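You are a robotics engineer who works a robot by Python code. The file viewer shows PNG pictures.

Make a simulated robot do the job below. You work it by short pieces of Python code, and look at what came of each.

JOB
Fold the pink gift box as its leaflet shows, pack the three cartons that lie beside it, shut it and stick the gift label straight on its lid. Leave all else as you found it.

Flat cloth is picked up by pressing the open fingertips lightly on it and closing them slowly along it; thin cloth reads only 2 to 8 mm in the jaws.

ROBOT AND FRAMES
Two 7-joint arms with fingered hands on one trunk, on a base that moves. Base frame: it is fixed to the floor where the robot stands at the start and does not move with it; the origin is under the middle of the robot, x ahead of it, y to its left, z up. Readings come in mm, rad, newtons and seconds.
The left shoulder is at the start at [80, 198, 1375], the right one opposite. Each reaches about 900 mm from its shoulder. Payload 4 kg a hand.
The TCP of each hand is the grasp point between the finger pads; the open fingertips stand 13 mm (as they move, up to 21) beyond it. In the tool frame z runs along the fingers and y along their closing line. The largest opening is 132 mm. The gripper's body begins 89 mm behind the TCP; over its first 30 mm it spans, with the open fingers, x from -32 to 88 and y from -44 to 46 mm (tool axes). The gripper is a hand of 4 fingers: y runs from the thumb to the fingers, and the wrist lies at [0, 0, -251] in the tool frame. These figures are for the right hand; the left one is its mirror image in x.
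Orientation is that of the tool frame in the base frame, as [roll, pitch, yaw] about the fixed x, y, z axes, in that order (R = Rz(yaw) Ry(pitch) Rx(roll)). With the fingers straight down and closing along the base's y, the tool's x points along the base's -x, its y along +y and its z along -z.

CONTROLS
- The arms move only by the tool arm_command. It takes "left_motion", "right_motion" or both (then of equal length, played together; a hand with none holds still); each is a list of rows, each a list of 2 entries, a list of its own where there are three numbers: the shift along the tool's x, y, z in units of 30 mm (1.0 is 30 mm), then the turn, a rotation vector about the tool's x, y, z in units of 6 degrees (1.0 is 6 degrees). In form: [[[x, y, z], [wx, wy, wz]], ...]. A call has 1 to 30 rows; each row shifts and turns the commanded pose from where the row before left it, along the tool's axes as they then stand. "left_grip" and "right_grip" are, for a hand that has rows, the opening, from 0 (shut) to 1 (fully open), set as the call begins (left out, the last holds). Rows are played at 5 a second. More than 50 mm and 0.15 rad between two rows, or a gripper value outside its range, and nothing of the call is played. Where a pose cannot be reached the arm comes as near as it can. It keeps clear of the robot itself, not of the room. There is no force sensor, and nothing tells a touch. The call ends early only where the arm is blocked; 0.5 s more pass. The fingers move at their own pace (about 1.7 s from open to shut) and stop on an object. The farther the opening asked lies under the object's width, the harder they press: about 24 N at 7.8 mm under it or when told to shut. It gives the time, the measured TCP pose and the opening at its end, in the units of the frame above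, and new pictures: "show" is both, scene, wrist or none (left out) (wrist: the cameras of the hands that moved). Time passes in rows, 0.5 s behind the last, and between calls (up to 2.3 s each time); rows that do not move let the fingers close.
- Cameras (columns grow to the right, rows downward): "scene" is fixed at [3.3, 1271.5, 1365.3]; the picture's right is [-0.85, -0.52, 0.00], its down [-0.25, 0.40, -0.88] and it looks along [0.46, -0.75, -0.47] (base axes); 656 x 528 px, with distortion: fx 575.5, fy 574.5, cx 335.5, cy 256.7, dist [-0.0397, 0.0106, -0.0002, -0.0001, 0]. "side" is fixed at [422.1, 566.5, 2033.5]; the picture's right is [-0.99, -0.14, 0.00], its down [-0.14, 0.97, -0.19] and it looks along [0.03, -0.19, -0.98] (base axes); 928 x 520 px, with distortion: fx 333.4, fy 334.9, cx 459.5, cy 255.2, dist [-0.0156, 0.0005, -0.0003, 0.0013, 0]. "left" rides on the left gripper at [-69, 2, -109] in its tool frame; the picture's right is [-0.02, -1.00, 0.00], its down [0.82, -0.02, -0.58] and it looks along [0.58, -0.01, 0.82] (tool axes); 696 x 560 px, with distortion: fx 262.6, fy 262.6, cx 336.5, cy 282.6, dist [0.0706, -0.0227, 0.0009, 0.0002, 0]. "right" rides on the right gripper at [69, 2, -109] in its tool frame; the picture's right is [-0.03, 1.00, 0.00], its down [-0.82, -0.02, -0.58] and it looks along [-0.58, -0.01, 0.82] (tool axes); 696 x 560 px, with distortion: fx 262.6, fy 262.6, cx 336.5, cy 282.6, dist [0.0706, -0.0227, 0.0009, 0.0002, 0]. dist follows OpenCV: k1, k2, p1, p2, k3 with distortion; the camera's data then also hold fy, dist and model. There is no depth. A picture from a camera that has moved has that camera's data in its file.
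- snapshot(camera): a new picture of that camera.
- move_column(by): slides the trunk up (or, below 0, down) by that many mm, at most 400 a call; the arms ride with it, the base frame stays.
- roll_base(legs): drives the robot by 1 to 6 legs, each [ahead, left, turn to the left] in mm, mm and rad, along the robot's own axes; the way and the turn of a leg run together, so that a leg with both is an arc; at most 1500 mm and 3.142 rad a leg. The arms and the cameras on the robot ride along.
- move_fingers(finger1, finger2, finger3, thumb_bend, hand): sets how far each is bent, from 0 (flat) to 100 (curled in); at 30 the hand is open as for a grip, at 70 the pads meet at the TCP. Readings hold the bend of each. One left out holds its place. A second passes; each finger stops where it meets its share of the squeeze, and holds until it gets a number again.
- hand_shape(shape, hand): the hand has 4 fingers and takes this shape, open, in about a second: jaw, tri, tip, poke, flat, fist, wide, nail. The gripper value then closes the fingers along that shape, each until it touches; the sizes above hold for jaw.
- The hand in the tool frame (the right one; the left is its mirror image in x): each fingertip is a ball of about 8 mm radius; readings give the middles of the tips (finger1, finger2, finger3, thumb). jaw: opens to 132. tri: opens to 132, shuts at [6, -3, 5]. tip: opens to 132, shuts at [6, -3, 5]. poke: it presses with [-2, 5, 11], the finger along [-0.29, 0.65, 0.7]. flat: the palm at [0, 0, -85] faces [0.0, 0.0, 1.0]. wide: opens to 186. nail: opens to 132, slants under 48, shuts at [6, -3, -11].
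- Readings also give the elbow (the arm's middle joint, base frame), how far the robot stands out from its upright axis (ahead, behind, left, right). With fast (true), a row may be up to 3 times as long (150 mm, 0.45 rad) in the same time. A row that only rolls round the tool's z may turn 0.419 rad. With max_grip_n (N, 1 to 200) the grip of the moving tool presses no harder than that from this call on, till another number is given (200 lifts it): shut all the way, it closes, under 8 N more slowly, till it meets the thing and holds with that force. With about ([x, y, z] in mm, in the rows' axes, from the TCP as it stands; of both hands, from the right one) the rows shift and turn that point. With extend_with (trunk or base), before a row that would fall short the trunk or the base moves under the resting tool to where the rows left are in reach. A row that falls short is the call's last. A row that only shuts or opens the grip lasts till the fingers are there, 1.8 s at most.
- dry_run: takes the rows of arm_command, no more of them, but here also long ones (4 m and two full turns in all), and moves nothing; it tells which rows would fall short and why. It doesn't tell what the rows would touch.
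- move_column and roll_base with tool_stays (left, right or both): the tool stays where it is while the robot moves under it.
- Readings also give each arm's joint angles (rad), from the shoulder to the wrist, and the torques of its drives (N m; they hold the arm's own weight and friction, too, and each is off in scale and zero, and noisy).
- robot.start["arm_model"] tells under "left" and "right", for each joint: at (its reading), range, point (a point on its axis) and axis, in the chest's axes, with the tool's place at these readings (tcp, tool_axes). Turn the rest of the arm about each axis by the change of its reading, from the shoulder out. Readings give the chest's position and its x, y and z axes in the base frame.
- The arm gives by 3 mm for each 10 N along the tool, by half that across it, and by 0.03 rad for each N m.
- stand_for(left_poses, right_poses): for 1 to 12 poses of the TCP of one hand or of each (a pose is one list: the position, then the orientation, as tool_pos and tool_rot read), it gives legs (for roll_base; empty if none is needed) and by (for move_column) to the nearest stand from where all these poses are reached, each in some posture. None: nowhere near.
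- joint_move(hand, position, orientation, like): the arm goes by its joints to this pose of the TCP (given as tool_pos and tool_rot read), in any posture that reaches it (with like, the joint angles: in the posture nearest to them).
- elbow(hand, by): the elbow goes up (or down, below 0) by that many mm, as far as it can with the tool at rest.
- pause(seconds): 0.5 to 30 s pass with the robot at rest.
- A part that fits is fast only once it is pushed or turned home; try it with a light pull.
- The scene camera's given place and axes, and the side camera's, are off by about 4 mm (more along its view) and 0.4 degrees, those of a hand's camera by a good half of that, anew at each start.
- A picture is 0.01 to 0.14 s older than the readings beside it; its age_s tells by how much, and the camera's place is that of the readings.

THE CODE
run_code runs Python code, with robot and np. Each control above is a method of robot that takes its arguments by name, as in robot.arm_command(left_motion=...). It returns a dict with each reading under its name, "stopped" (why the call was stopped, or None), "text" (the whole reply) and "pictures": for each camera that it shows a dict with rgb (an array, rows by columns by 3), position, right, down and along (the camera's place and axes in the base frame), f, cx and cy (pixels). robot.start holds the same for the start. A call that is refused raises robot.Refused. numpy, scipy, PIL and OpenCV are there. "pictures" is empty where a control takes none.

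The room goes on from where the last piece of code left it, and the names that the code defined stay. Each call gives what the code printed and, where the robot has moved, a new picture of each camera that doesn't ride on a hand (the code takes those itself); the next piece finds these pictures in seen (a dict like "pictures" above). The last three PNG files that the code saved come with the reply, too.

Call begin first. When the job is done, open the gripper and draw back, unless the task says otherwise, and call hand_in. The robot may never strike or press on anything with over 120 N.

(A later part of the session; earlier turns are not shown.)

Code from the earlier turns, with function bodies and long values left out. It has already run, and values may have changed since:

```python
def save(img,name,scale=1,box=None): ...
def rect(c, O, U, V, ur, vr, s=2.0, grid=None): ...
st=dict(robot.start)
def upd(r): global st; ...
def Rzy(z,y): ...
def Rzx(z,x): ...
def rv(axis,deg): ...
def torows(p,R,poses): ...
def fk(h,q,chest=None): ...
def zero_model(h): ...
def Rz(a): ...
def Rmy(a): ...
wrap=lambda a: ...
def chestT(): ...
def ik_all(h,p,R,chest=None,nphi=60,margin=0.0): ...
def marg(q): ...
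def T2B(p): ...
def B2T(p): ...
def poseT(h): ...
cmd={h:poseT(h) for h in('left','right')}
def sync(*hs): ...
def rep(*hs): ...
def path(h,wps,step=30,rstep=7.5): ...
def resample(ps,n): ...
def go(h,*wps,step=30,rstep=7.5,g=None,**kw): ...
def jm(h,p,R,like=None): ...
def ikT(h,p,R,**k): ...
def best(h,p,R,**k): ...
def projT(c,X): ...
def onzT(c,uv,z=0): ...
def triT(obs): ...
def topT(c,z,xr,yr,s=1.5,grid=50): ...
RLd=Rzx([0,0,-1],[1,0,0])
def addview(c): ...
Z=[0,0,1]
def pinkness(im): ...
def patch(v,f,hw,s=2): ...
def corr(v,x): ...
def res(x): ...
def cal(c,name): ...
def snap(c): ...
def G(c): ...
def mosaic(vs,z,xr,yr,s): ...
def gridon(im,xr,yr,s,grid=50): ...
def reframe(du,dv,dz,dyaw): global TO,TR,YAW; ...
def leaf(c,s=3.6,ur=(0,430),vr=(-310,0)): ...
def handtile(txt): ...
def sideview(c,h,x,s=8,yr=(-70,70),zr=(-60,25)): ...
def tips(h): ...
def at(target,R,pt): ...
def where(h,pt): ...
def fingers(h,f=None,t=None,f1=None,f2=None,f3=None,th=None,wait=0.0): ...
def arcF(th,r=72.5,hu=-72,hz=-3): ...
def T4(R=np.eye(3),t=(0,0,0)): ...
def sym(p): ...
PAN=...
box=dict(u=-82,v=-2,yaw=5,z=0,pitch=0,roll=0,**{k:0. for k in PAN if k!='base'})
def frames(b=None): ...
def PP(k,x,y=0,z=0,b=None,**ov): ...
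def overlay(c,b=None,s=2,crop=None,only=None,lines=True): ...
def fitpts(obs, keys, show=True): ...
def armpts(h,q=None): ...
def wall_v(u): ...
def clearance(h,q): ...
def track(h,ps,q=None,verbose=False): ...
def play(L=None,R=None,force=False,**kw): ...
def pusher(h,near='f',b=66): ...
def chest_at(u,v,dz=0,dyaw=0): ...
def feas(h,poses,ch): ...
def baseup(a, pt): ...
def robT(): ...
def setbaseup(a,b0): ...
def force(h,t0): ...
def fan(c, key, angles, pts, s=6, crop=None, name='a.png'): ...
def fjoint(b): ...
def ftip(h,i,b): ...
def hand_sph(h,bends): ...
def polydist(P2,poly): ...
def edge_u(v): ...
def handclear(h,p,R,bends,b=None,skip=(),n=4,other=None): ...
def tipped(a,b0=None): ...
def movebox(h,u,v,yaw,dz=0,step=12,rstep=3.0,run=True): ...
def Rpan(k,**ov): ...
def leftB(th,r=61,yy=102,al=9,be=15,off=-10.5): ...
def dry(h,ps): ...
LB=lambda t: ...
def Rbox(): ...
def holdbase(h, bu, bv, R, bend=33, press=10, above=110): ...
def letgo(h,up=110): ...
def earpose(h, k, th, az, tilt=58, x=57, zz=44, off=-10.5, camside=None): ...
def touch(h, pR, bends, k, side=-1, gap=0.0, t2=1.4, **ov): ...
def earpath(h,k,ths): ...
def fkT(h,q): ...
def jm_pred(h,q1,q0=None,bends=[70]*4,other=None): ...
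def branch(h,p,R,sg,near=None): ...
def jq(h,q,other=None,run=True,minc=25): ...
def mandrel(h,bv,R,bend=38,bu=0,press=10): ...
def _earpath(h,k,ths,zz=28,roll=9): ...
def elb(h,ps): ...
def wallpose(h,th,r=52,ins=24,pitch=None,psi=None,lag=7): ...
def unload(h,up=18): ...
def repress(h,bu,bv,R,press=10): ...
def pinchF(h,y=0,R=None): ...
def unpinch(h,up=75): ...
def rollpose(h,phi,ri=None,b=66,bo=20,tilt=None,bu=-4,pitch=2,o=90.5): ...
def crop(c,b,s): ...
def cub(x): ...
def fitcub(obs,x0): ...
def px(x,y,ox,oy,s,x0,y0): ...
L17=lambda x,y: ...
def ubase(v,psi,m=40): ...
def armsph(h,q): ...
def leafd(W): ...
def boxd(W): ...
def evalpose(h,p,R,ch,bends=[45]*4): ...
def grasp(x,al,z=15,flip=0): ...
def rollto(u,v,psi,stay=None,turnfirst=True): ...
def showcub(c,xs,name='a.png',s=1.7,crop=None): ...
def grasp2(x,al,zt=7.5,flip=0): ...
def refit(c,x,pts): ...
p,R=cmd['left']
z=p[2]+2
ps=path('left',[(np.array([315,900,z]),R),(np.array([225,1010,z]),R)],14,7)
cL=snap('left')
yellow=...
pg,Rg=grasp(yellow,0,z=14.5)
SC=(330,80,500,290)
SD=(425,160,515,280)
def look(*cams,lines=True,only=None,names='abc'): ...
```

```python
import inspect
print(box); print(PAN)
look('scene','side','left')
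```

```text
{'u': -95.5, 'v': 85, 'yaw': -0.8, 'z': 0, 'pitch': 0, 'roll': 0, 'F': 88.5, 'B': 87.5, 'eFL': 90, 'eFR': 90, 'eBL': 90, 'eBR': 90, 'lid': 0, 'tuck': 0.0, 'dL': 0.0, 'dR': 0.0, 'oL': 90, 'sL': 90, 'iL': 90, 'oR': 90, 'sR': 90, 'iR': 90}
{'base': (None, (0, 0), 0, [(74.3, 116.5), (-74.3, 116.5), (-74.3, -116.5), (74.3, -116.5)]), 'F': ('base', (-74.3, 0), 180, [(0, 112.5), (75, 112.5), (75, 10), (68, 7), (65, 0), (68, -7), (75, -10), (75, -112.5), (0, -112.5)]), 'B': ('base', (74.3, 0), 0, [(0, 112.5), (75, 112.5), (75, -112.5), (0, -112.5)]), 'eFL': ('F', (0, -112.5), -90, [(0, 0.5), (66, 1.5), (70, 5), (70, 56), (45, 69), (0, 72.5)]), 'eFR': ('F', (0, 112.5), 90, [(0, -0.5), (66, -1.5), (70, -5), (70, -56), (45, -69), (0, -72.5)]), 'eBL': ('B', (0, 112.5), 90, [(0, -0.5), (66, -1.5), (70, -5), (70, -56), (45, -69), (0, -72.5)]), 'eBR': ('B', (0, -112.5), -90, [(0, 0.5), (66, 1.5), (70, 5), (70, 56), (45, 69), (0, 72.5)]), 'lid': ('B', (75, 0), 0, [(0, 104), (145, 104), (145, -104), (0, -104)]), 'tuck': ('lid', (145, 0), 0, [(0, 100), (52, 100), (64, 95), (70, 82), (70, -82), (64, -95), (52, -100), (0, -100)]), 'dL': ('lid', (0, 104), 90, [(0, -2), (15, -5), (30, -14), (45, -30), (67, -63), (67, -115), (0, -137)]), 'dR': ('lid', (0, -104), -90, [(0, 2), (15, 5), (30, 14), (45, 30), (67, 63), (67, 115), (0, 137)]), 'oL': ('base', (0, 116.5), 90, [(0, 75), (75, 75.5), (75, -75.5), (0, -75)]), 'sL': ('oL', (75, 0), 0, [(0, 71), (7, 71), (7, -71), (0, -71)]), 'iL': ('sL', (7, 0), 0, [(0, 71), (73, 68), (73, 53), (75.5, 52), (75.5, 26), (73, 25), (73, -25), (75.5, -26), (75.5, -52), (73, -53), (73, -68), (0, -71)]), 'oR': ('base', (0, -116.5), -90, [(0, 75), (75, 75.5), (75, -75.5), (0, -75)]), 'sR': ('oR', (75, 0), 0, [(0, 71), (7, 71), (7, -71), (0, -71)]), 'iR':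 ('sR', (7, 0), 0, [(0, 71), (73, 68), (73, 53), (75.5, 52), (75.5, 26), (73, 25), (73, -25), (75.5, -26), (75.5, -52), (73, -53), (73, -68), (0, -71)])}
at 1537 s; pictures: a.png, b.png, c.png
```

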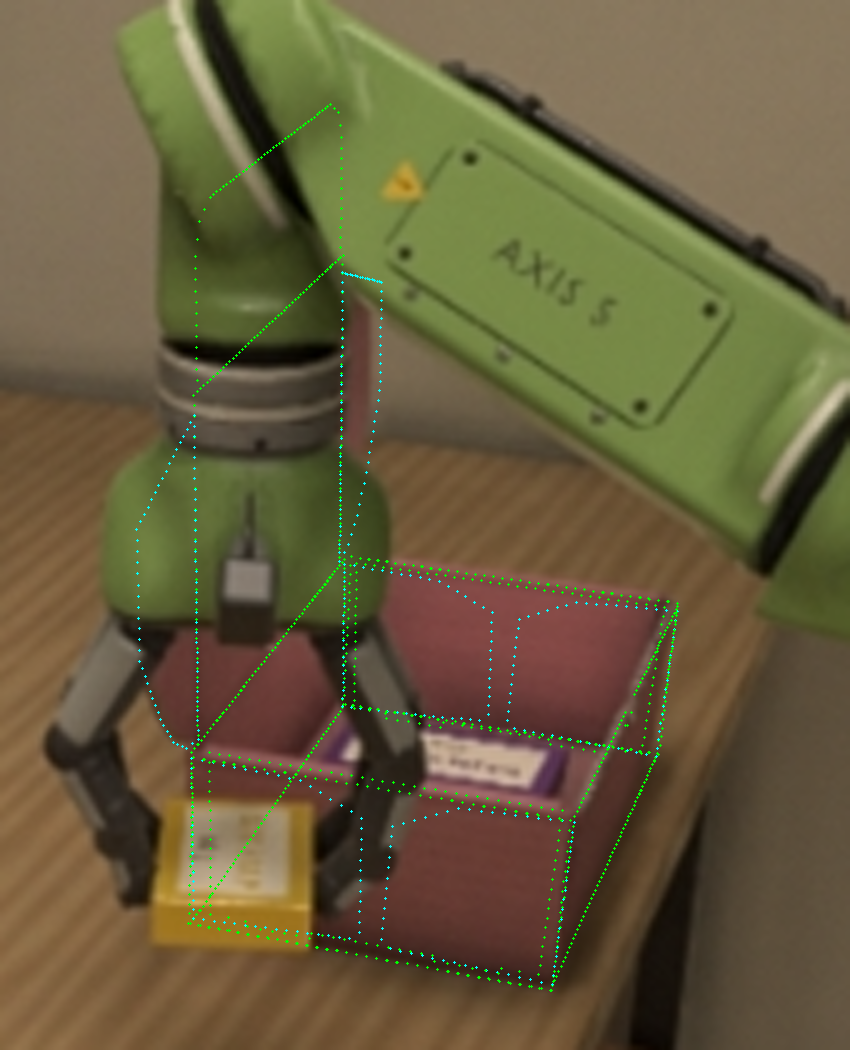

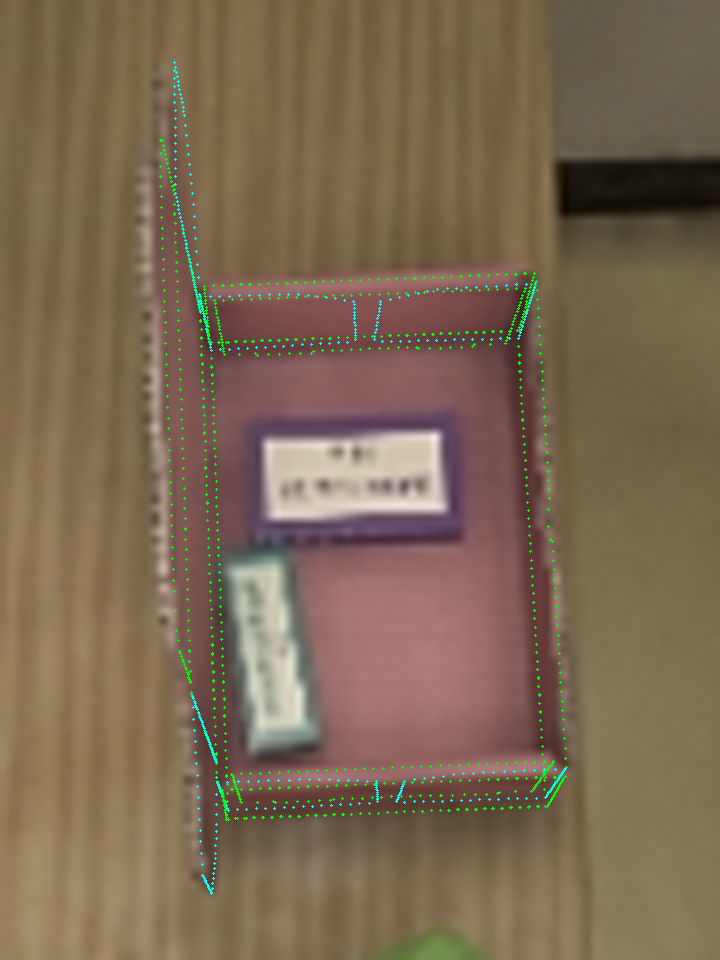

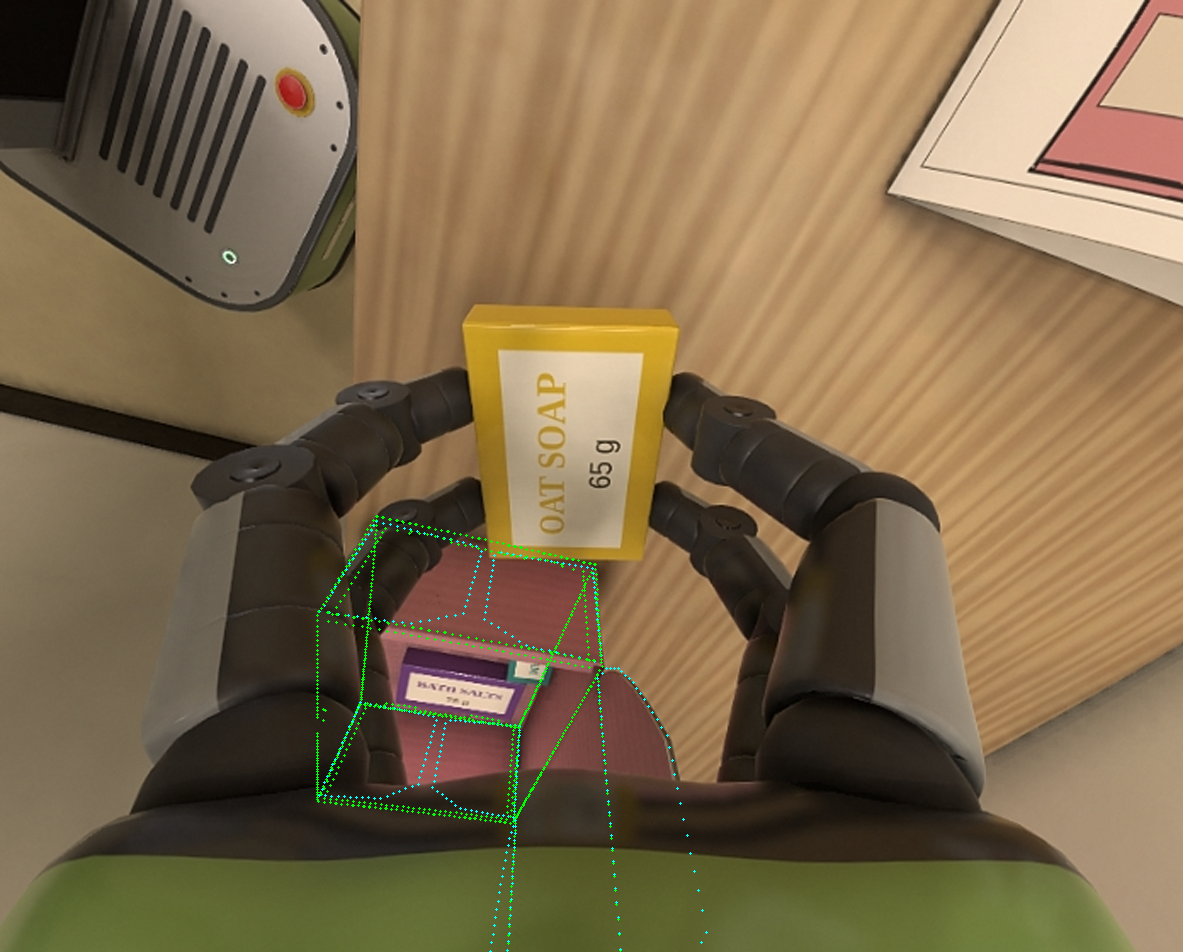

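```python
box['yaw']=-0.4
Rm=Rbox()@rv(Z,-90)@RLd
pl=PP('base',-11,40)
print(st['left fingers'] if 'left fingers' in st else [k for k in st.keys()])
for z in (112,90,70,50,30,17):
    print(z,handclear('left',np.array([pl[0],pl[1],z]),Rm,[58]*4))
ps=path('left',[([-110,260,118],Rm),([pl[0],pl[1],118],Rm)],20,5)
print(track('left',ps)[0], elb('left',ps))
play(L=ps); rep('left')
look('scene','side','left')
```

```text
['stopped', 'text', 'time_s', 'left_tool_pos', 'left_tool_rot', 'left_width', 'left_shape', 'left_bend', 'left_fingertips', 'left_joint angles', 'left_joint torques', 'left_elbow', 'right_tool_pos', 'right_tool_rot', 'right_width', 'right_shape', 'right_bend', 'right_fingertips', 'right_joint angles', 'right_joint torques', 'right_elbow', 'trunk travel left (down, up)', 'robot x, y, heading', 'stands out', 'chest position', 'chest axes', 'pictures', 'arm_model', 'left hand out of reach, approached as far as the arm can', "left joints allow a turn about the tool's z of", "right joints allow a turn about the tool's z of", 'stopped in row 9 (right hand)', 'right hand out of reach, approached as far as the arm can', 'stopped in row 17 (left hand)', 'cut short', 'stopped in row 2 (left hand)']
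112 [(30, 'lid', 'f2l1'), (41, 'F', 'tip0'), (48, 'tuck', 'palm'), (51, 'dL', 'f3l1')]
90 [(26, 'F', 'f0l2'), (29, 'lid', 'f2l1'), (42, 'iL', 'tip3'), (43, 'sL', 'tip3')]
70 [(15, 'F', 'f0l1'), (28, 'lid', 'f2l1'), (37, 'B', 'f2l1'), (41, 'iL', 'f3l2')]
50 [(9, 'F', 'f0l1'), (27, 'lid', 'f2l1'), (31, 'B', 'f2l1'), (37, 'base', 'tip0')]
30 [(3, 'F', 'f0l1'), (17, 'base', 'tip0'), (19, 'table', 'tip0'), (26, 'B', 'f2l1')]
17 [(3, 'F', 'f0l1'), (4, 'base', 'tip0'), (6, 'table', 'tip0'), (26, 'B', 'f2l1')]
{'side': 486, 'back': 465, 'table': 253, 'leaf': 291} [np.float64(-0.25), np.float64(-0.25), np.float64(-0.25), np.float64(-0.24), np.float64(-0.22), np.float64(-0.16), np.float64(-0.1), np.float64(-0.03), np.float64(0.04), np.float64(0.11), np.float64(0.19), np.float64(0.27)]
left p [-105.2  126.   116.1] err [ 1.   0.9 -1.9] [-0.1  0.1  0. ] q [-0.29  0.23  1.08  0.56  0.9  -2.39 -1.51] w 47.1 [56.0, 56.0, 56.0, 56.0]
at 1541 s; pictures: scene, side, a.png, b.png, c.png
```

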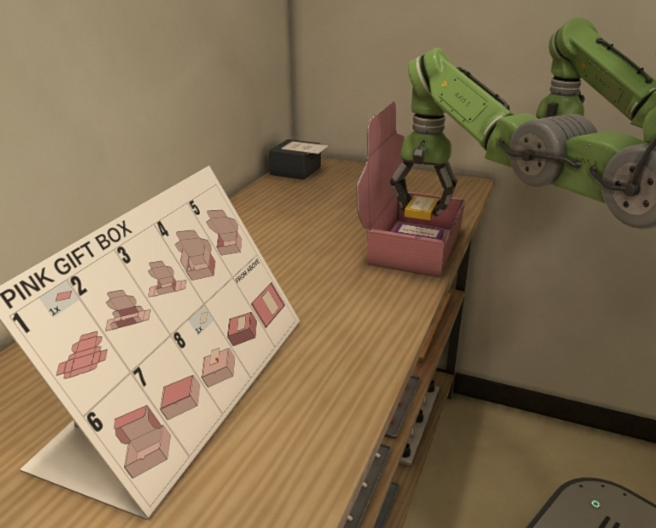

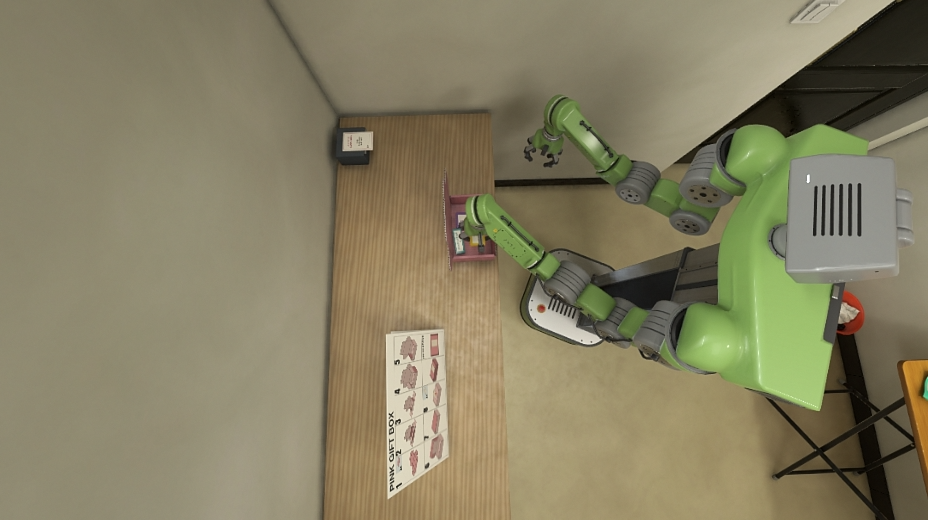

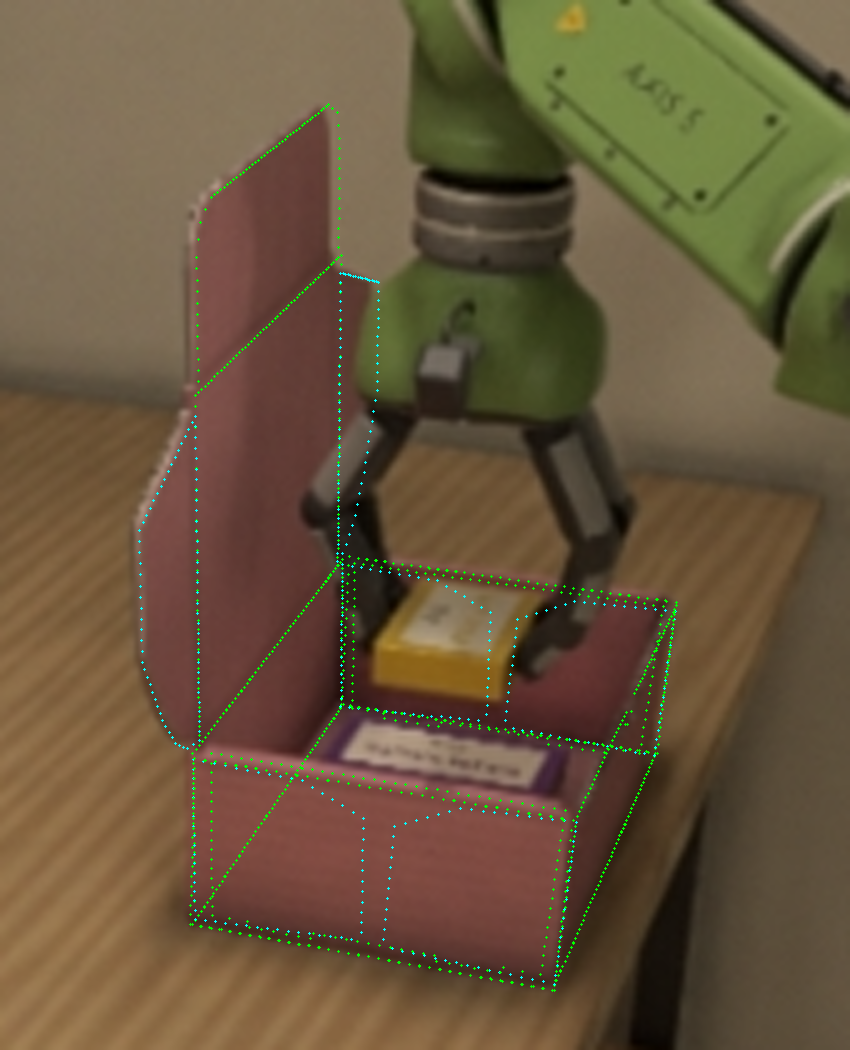

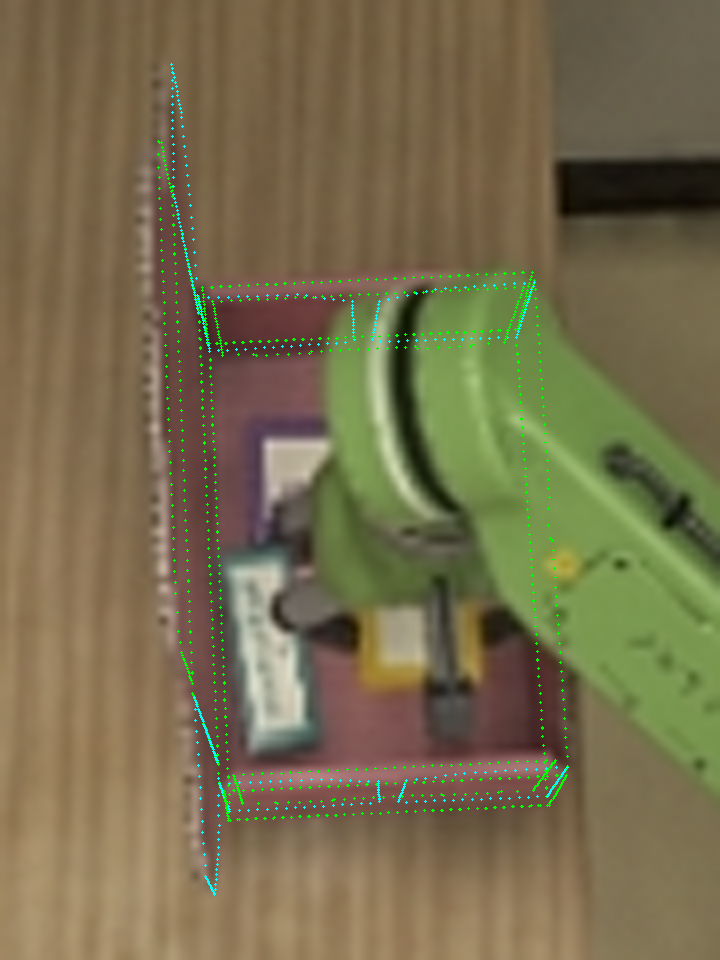

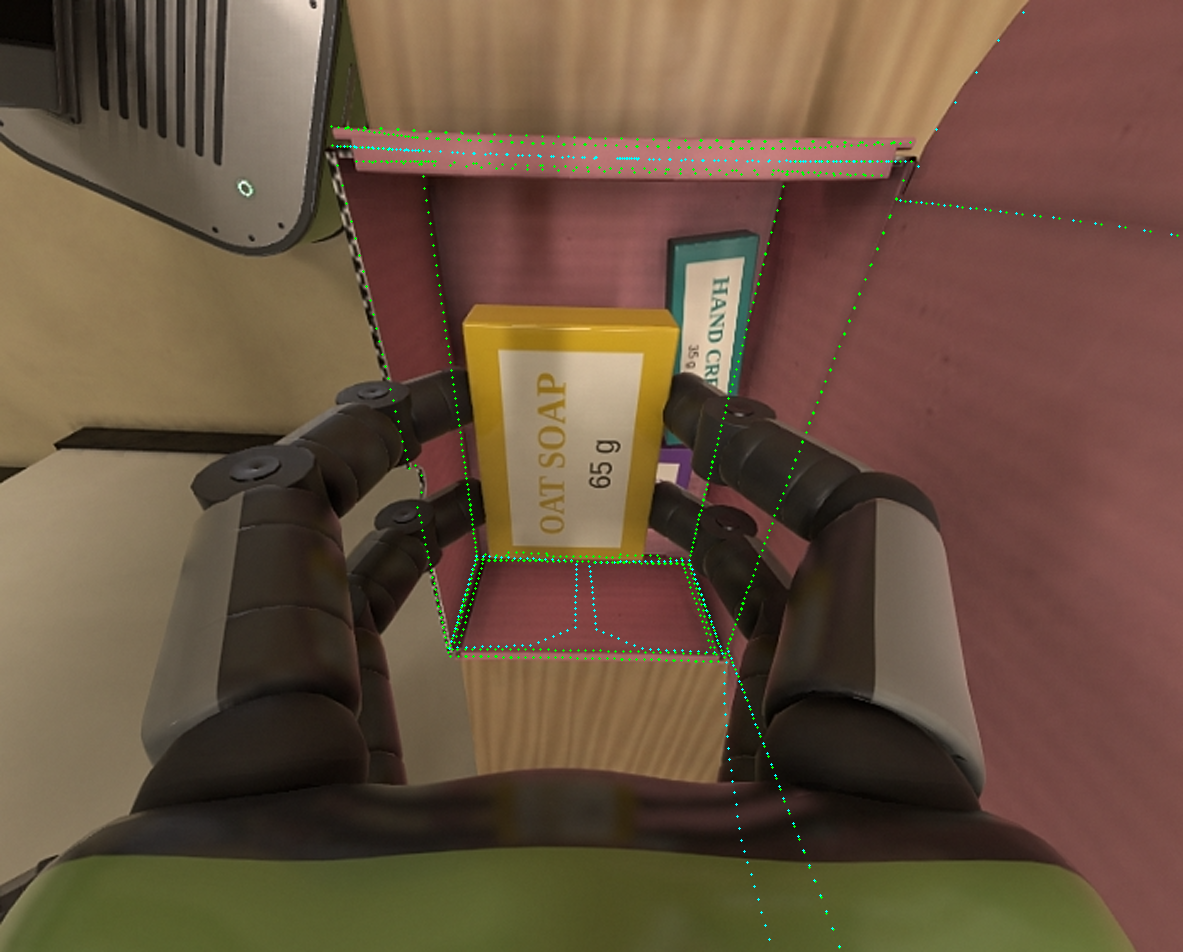

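```python
pl=PP('base',-13,40)
go('left',([pl[0],pl[1],48],Rm),step=12); rep('left')
look('left','scene',lines=False)
```

```text
left p [-107.2  124.8   45.4] err [ 1.  -0.3 -2.6] [0.1 0.1 0. ] q [-0.3   0.23  0.89  0.63  0.76 -2.17 -1.65] w 47.1 [56.0, 56.0, 56.0, 56.0]
at 1542 s; pictures: scene, side, a.png, b.png
```

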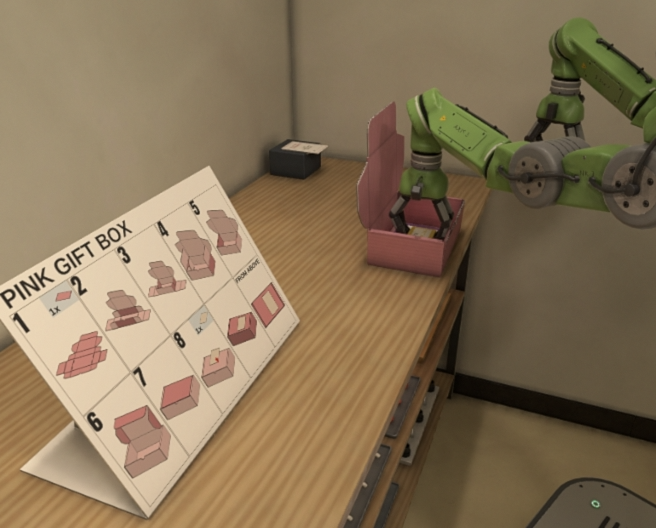

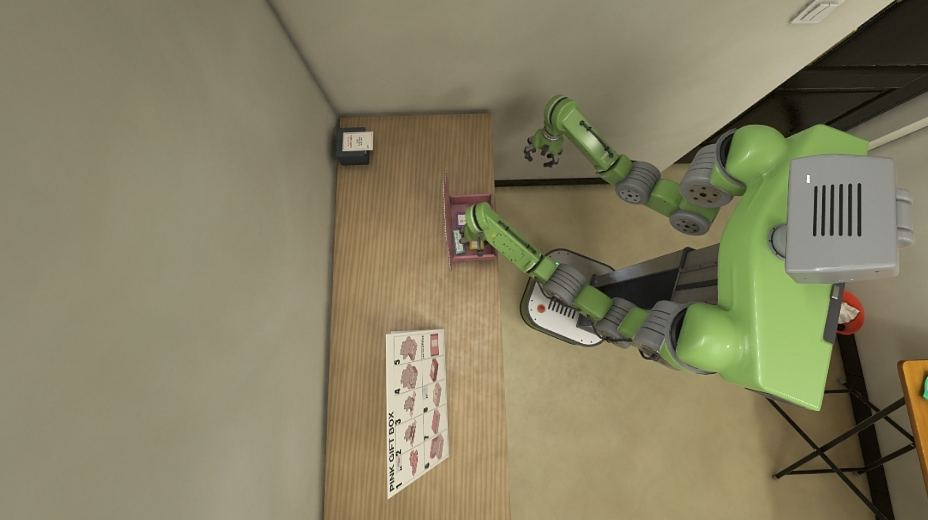

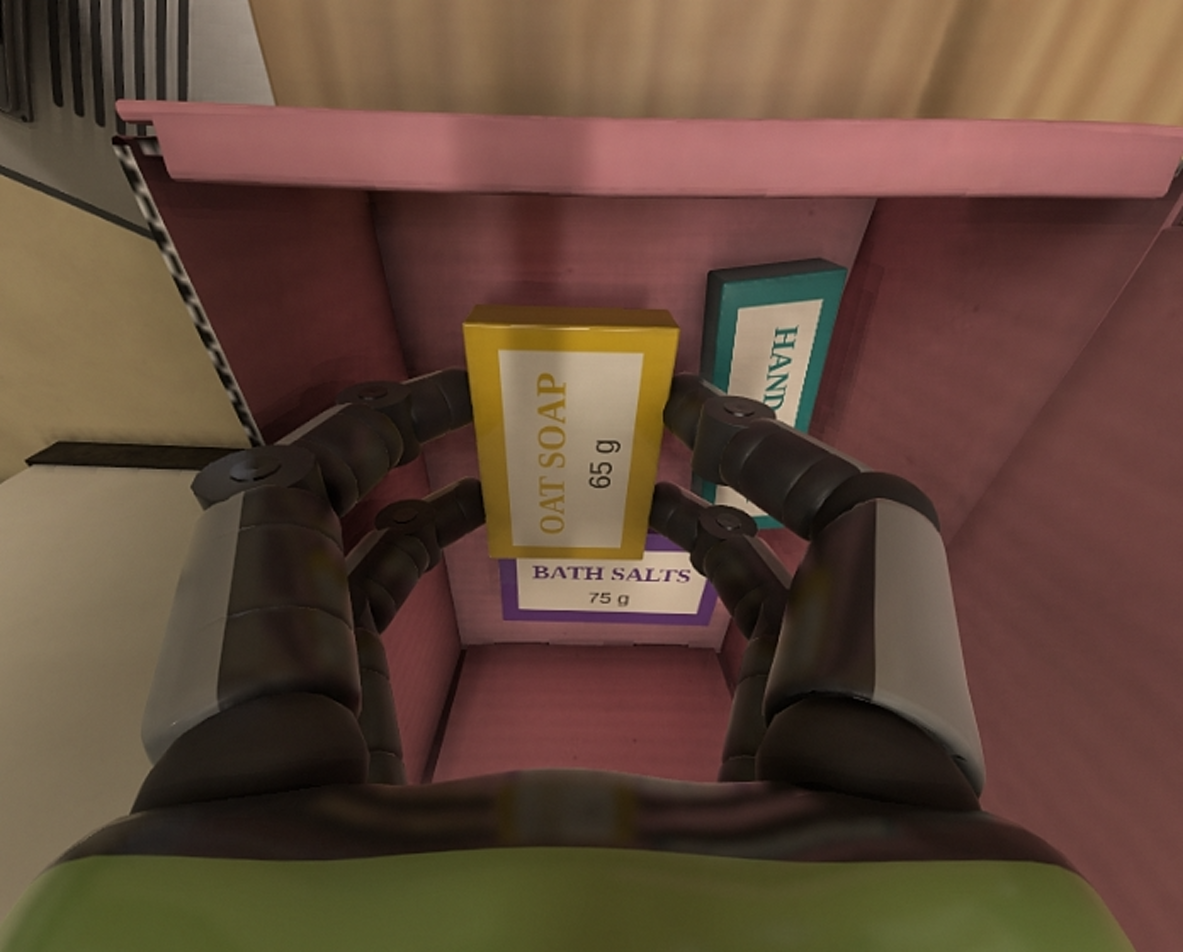

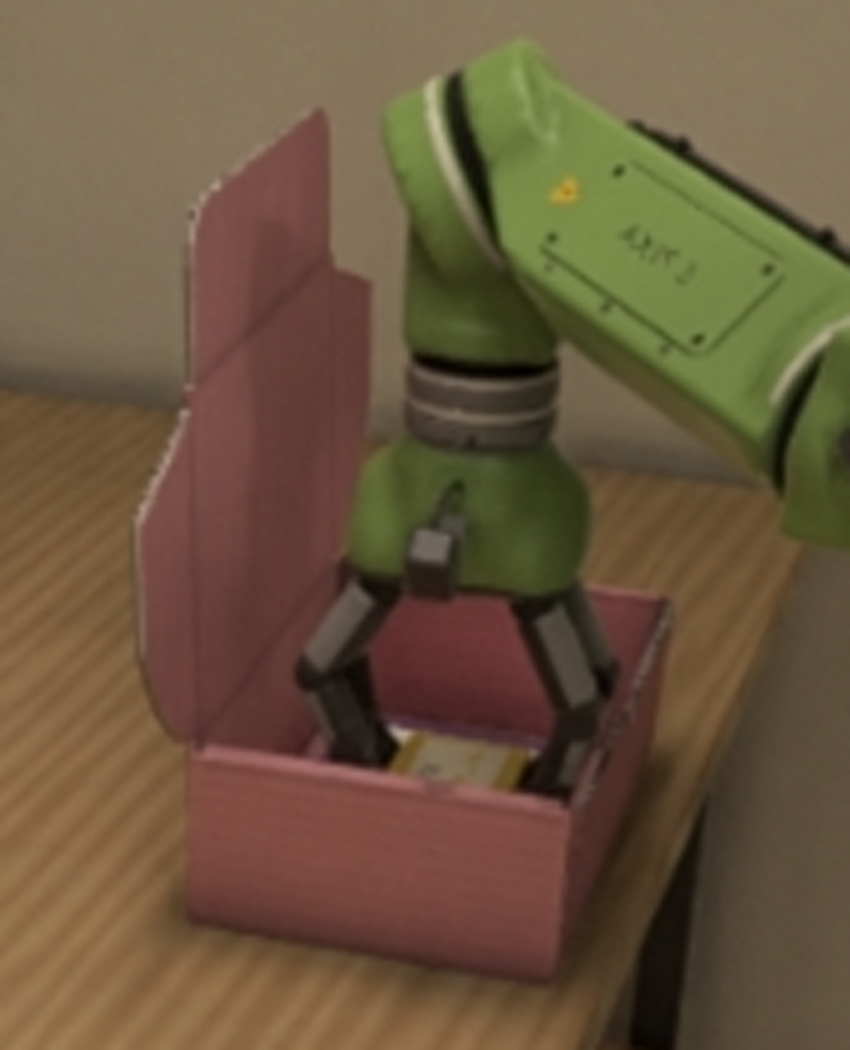

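```python
go('left',([pl[0],pl[1],19],Rm),step=6); rep('left')
look('left','side',lines=False)
```

```text
left p [-105.3  125.4   18.2] err [ 2.9  0.3 -0.8] [-0.1  0.1  0. ] q [-0.3   0.25  0.81  0.63  0.7  -2.08 -1.71] w 47.1 [56.0, 56.0, 56.0, 56.0]
at 1544 s; pictures: scene, side, a.png, b.png
```

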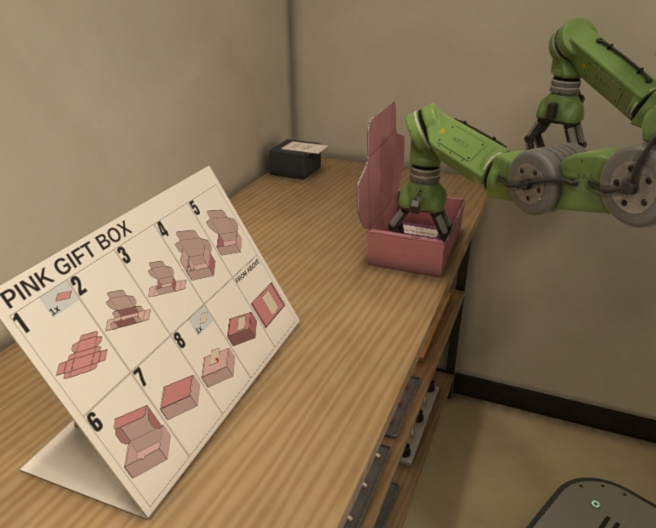

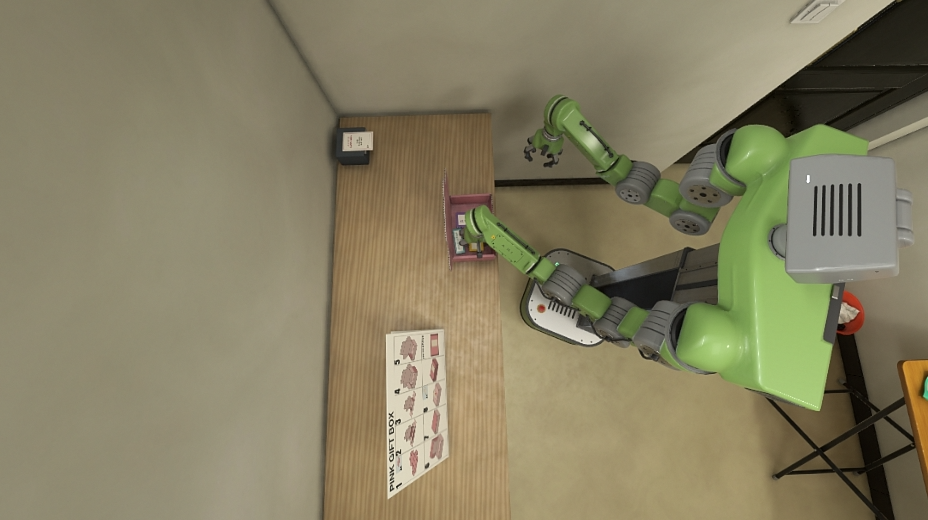

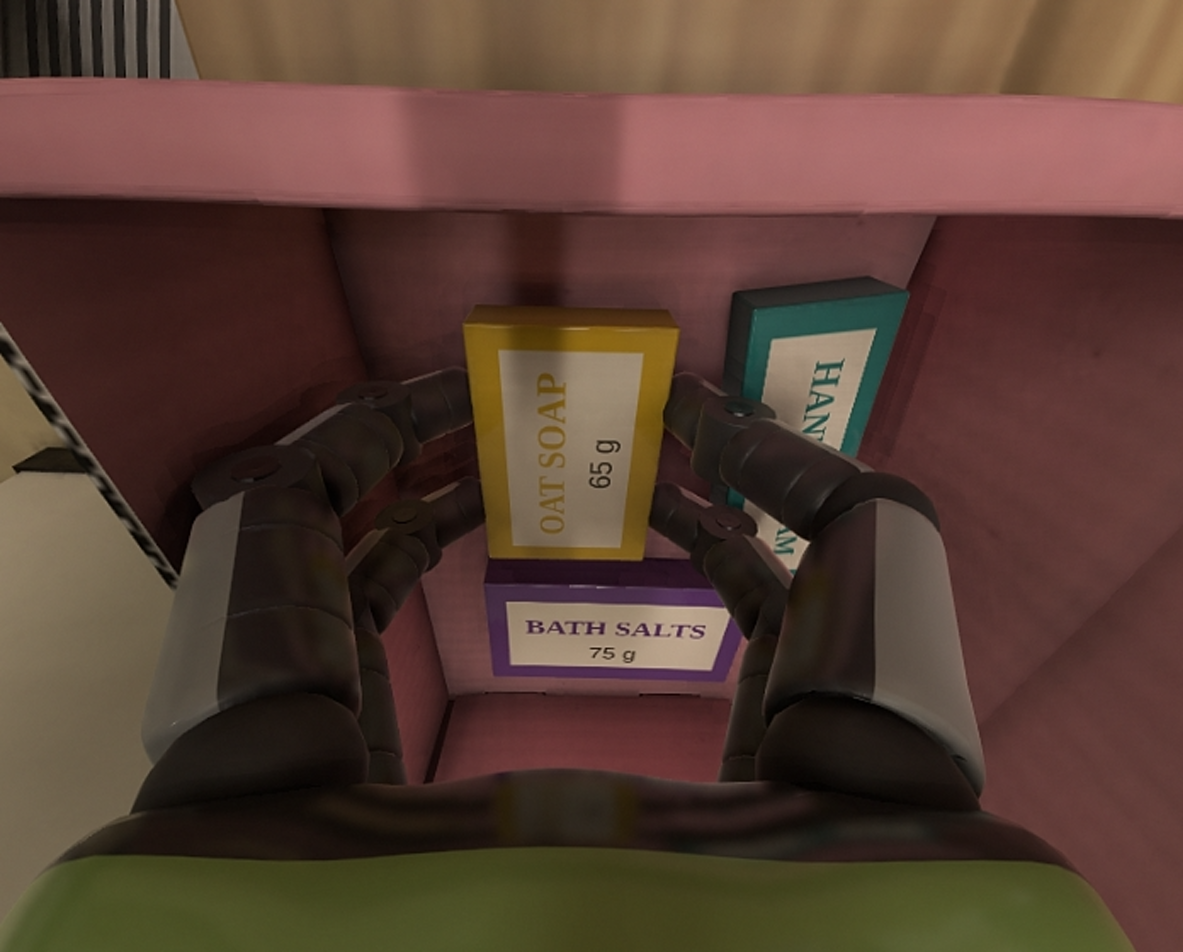

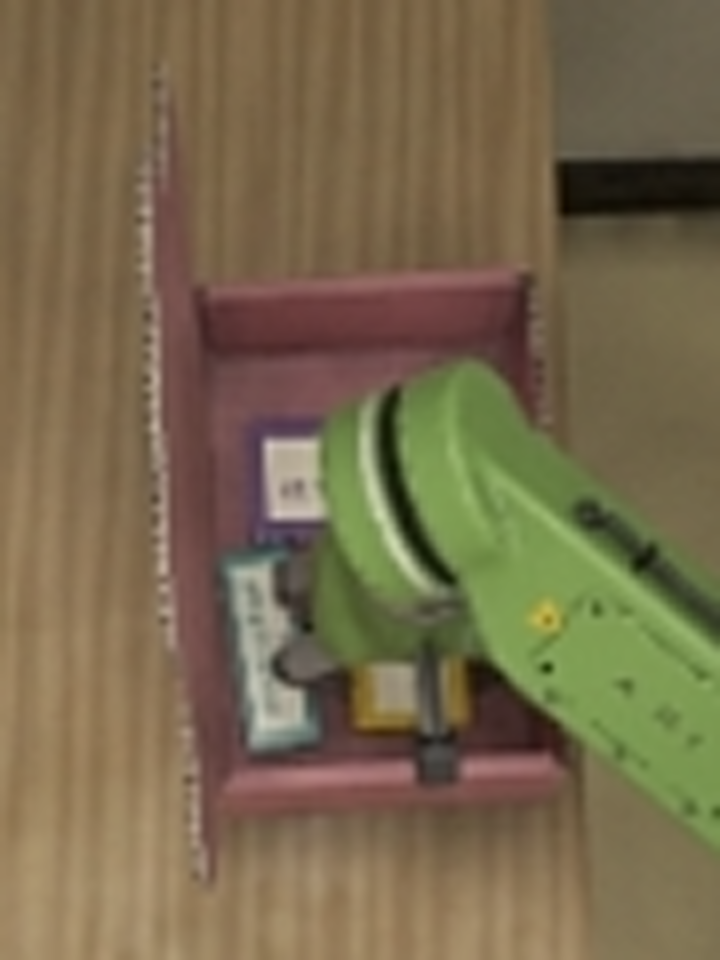

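```python
play(L=[cmd['left']]*3,lg=0.425,max_grip_n=200); rep('left')
go('left',([pl[0]+1,pl[1],50],Rm),step=7); 
go('left',([pl[0]+1,pl[1],130],Rm),step=20); rep('left')
look('left','side',lines=False)
```

```text
left p [-105.   125.5   18.2] err [ 3.2  0.4 -0.8] [-0.1  0.1  0.3] q [-0.29  0.25  0.81  0.63  0.7  -2.08 -1.71] w 55.9 [53.0, 53.0, 53.0, 53.0]
left p [-106.2  125.4  128.1] err [ 1.   0.3 -1.9] [-0.2 -0.1  0.2] q [-0.29  0.24  1.1   0.56  0.93 -2.43 -1.48] w 55.8 [53.0, 53.0, 53.0, 53.0]
at 1548 s; pictures: scene, side, a.png, b.png
```

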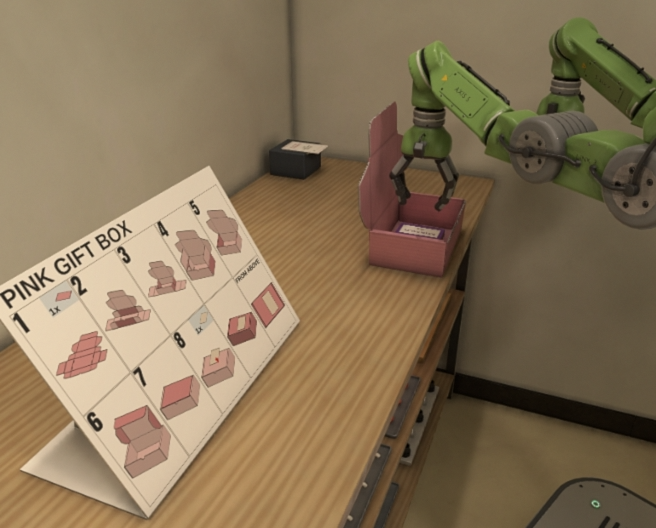

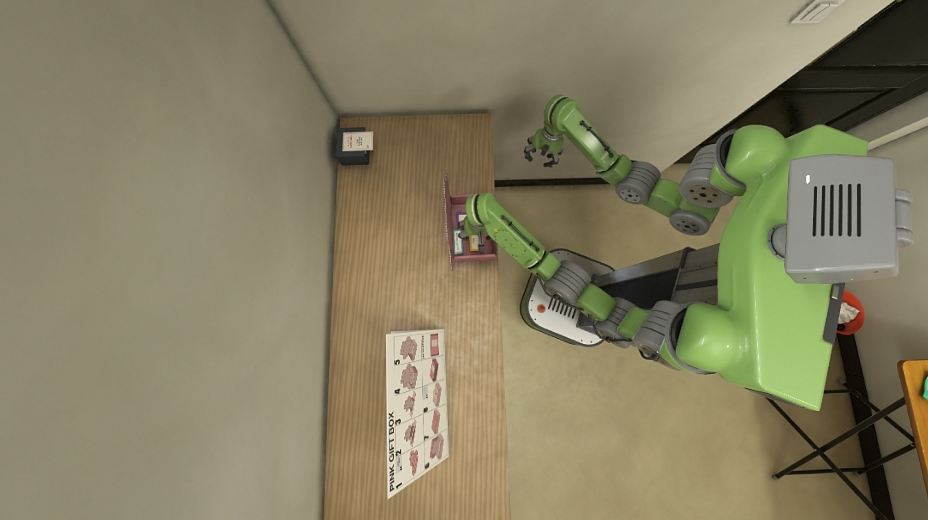

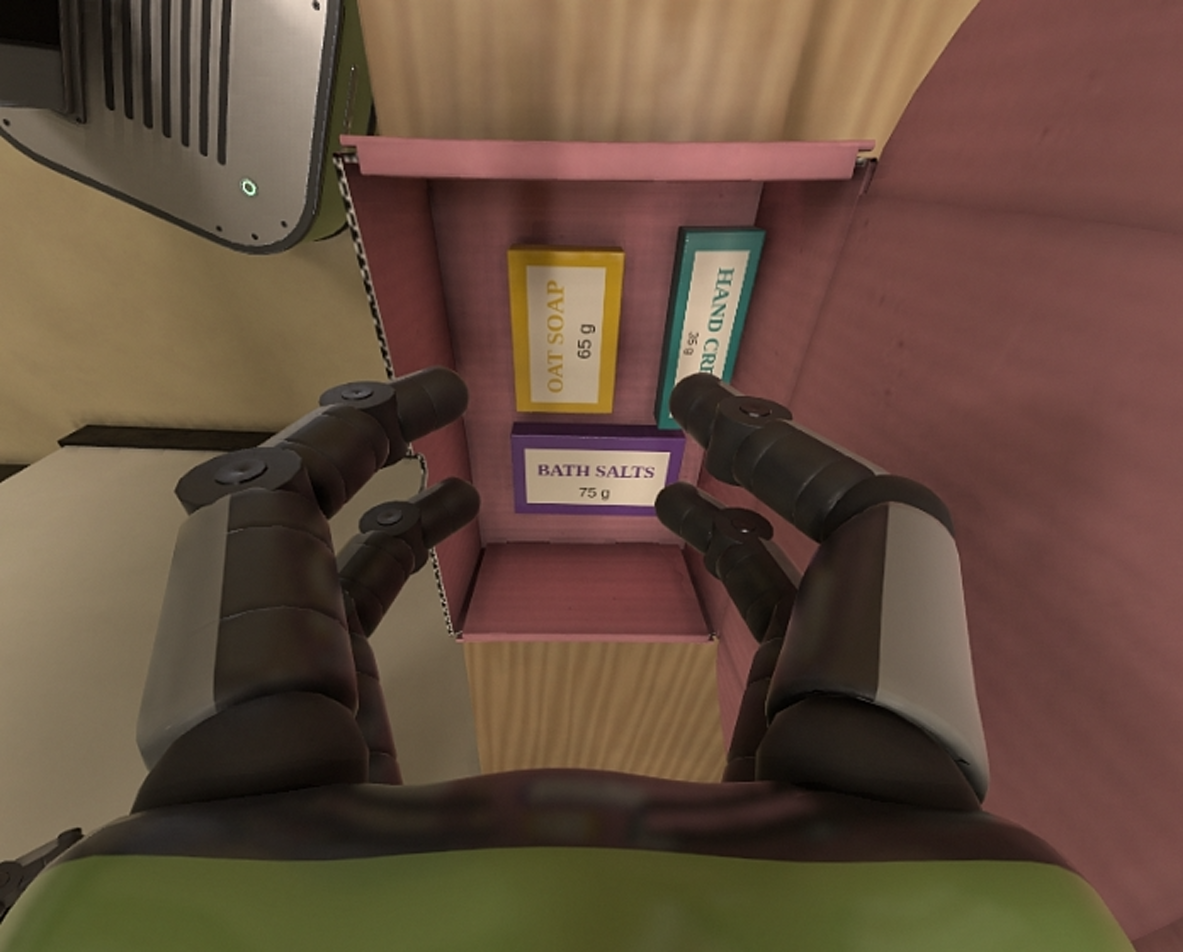

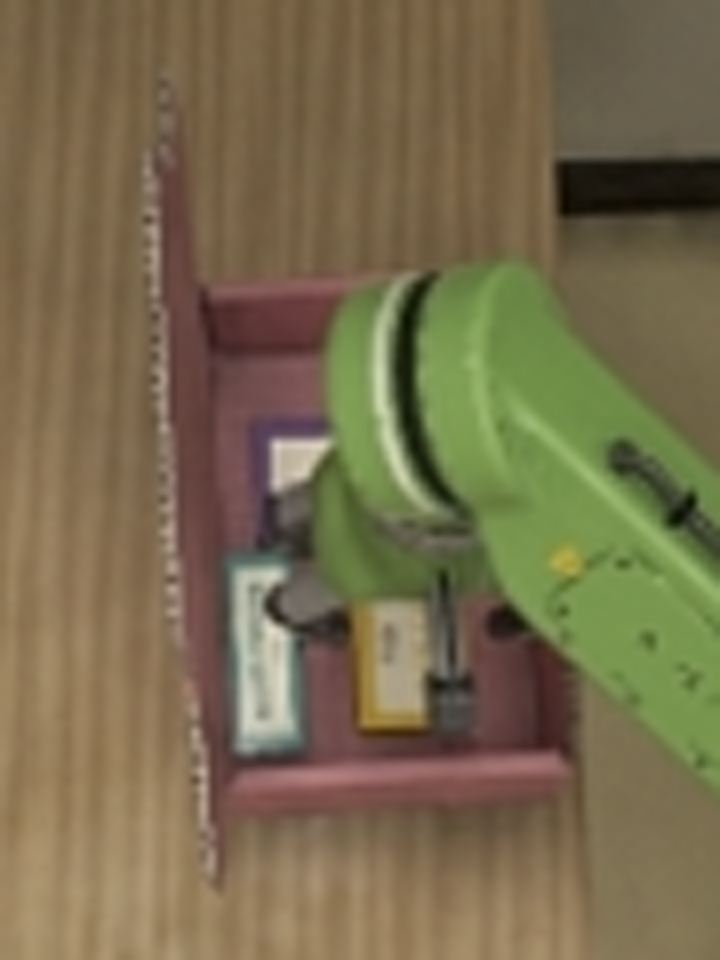

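```python
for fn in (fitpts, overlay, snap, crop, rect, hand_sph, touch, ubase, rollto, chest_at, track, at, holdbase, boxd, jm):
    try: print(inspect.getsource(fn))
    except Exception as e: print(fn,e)
print(type(L17), L17.keys() if isinstance(L17,dict) else '')
from PIL import Image
if isinstance(L17,dict): 
    save(crop(L17,(0,0,696,560),2),'a.png')
```

```text
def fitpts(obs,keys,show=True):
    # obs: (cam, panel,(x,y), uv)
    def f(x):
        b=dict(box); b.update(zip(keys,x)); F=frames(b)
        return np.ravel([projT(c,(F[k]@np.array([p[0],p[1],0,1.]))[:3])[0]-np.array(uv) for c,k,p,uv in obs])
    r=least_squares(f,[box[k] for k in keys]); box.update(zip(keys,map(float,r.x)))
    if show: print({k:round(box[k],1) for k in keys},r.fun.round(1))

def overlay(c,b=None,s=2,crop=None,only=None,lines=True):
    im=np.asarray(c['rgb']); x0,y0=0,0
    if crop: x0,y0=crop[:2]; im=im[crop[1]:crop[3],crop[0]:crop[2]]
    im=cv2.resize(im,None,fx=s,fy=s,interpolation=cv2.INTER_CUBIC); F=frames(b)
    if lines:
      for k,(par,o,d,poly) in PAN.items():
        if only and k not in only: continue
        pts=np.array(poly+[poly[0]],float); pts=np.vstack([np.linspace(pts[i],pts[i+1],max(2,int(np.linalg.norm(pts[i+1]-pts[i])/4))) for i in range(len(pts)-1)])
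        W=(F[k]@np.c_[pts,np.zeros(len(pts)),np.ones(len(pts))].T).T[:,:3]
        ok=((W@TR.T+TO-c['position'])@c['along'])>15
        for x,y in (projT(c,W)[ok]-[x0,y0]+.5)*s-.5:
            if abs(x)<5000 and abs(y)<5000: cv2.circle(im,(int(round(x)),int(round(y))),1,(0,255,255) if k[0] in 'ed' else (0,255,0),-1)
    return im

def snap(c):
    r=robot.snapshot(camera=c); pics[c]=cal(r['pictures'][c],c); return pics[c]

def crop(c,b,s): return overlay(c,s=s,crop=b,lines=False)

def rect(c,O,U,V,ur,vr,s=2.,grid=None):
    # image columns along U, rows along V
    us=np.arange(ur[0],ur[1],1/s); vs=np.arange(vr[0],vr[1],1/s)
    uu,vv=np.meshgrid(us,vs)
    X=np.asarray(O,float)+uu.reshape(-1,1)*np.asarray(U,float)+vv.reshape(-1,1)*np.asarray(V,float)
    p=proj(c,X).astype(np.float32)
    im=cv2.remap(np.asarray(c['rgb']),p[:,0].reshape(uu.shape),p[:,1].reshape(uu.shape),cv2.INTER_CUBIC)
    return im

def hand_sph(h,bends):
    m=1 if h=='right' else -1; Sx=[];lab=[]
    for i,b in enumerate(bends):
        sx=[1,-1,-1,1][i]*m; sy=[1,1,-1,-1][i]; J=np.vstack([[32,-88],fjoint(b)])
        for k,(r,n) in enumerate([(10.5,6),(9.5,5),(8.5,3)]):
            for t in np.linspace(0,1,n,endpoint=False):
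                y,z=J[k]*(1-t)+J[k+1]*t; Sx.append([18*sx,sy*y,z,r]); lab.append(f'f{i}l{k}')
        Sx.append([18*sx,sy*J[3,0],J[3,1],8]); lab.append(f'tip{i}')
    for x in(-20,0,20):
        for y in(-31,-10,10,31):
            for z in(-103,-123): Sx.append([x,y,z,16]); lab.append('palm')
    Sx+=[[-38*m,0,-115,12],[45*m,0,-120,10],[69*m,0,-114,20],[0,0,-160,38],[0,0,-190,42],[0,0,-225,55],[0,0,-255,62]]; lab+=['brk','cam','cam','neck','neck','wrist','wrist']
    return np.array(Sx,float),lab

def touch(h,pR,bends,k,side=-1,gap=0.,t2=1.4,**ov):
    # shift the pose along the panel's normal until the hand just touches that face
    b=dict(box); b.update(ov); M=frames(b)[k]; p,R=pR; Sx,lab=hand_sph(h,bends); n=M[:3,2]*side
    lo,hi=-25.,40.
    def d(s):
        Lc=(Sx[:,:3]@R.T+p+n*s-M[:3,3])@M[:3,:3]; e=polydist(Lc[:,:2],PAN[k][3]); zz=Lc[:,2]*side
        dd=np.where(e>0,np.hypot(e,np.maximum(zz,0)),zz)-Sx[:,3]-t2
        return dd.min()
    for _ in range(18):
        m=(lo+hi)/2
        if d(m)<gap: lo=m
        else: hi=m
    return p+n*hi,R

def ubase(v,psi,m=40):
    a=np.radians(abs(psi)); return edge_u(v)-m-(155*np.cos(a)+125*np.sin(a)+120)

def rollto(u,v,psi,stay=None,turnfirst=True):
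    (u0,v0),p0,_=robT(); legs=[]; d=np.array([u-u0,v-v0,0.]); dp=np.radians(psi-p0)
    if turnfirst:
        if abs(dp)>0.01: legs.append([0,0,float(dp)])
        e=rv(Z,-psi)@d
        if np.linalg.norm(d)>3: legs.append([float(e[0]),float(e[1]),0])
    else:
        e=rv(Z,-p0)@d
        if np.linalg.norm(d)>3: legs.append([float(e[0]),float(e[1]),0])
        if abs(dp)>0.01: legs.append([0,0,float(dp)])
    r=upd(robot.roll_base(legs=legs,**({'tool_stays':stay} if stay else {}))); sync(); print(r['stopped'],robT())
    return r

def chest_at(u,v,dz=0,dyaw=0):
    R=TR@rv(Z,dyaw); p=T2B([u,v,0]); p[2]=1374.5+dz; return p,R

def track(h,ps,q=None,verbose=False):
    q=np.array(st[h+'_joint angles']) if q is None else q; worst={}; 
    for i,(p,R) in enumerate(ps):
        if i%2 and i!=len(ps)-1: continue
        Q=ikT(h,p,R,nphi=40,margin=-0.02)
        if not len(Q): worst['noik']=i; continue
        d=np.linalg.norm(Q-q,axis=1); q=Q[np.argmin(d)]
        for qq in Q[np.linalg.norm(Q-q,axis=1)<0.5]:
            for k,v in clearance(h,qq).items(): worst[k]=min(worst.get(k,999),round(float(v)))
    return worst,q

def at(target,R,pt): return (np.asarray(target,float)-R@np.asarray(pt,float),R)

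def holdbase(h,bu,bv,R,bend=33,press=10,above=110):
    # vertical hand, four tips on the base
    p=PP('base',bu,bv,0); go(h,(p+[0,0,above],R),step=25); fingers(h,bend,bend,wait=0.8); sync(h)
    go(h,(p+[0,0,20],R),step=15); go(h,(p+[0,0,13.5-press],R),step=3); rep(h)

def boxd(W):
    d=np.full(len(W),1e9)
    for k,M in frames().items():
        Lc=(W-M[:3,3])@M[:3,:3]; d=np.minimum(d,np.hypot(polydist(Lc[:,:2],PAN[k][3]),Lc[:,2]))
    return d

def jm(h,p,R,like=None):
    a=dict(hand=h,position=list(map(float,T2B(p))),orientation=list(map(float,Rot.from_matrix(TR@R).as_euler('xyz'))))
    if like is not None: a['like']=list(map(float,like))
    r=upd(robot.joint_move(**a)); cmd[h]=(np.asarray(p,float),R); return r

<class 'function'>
at 1548 s; pictures: none, as the robot has not moved
```

```python
c1=snap('left')
go('left',([-130,200,150],Rm),([-130,300,170],Rm),step=25); rep('left')
c2=snap('left'); sc=snap('scene'); sd=snap('side')
save(crop(sc,(80,280,300,500),5),'a.png')
save(crop(c1,(150,40,600,420),3),'b.png')
save(crop(c2,(150,250,600,560),3),'c.png')
```

```text
left p [-128.8  299.1  168.7] err [ 1.2 -0.9 -1.3] [-0.1 -0.   0.2] q [-0.   -0.39  1.68  0.75  1.22 -2.78 -1.48] w 55.8 [53.0, 53.0, 53.0, 53.0]
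at 1551 s; pictures: scene, side, a.png, b.png, c.png
```

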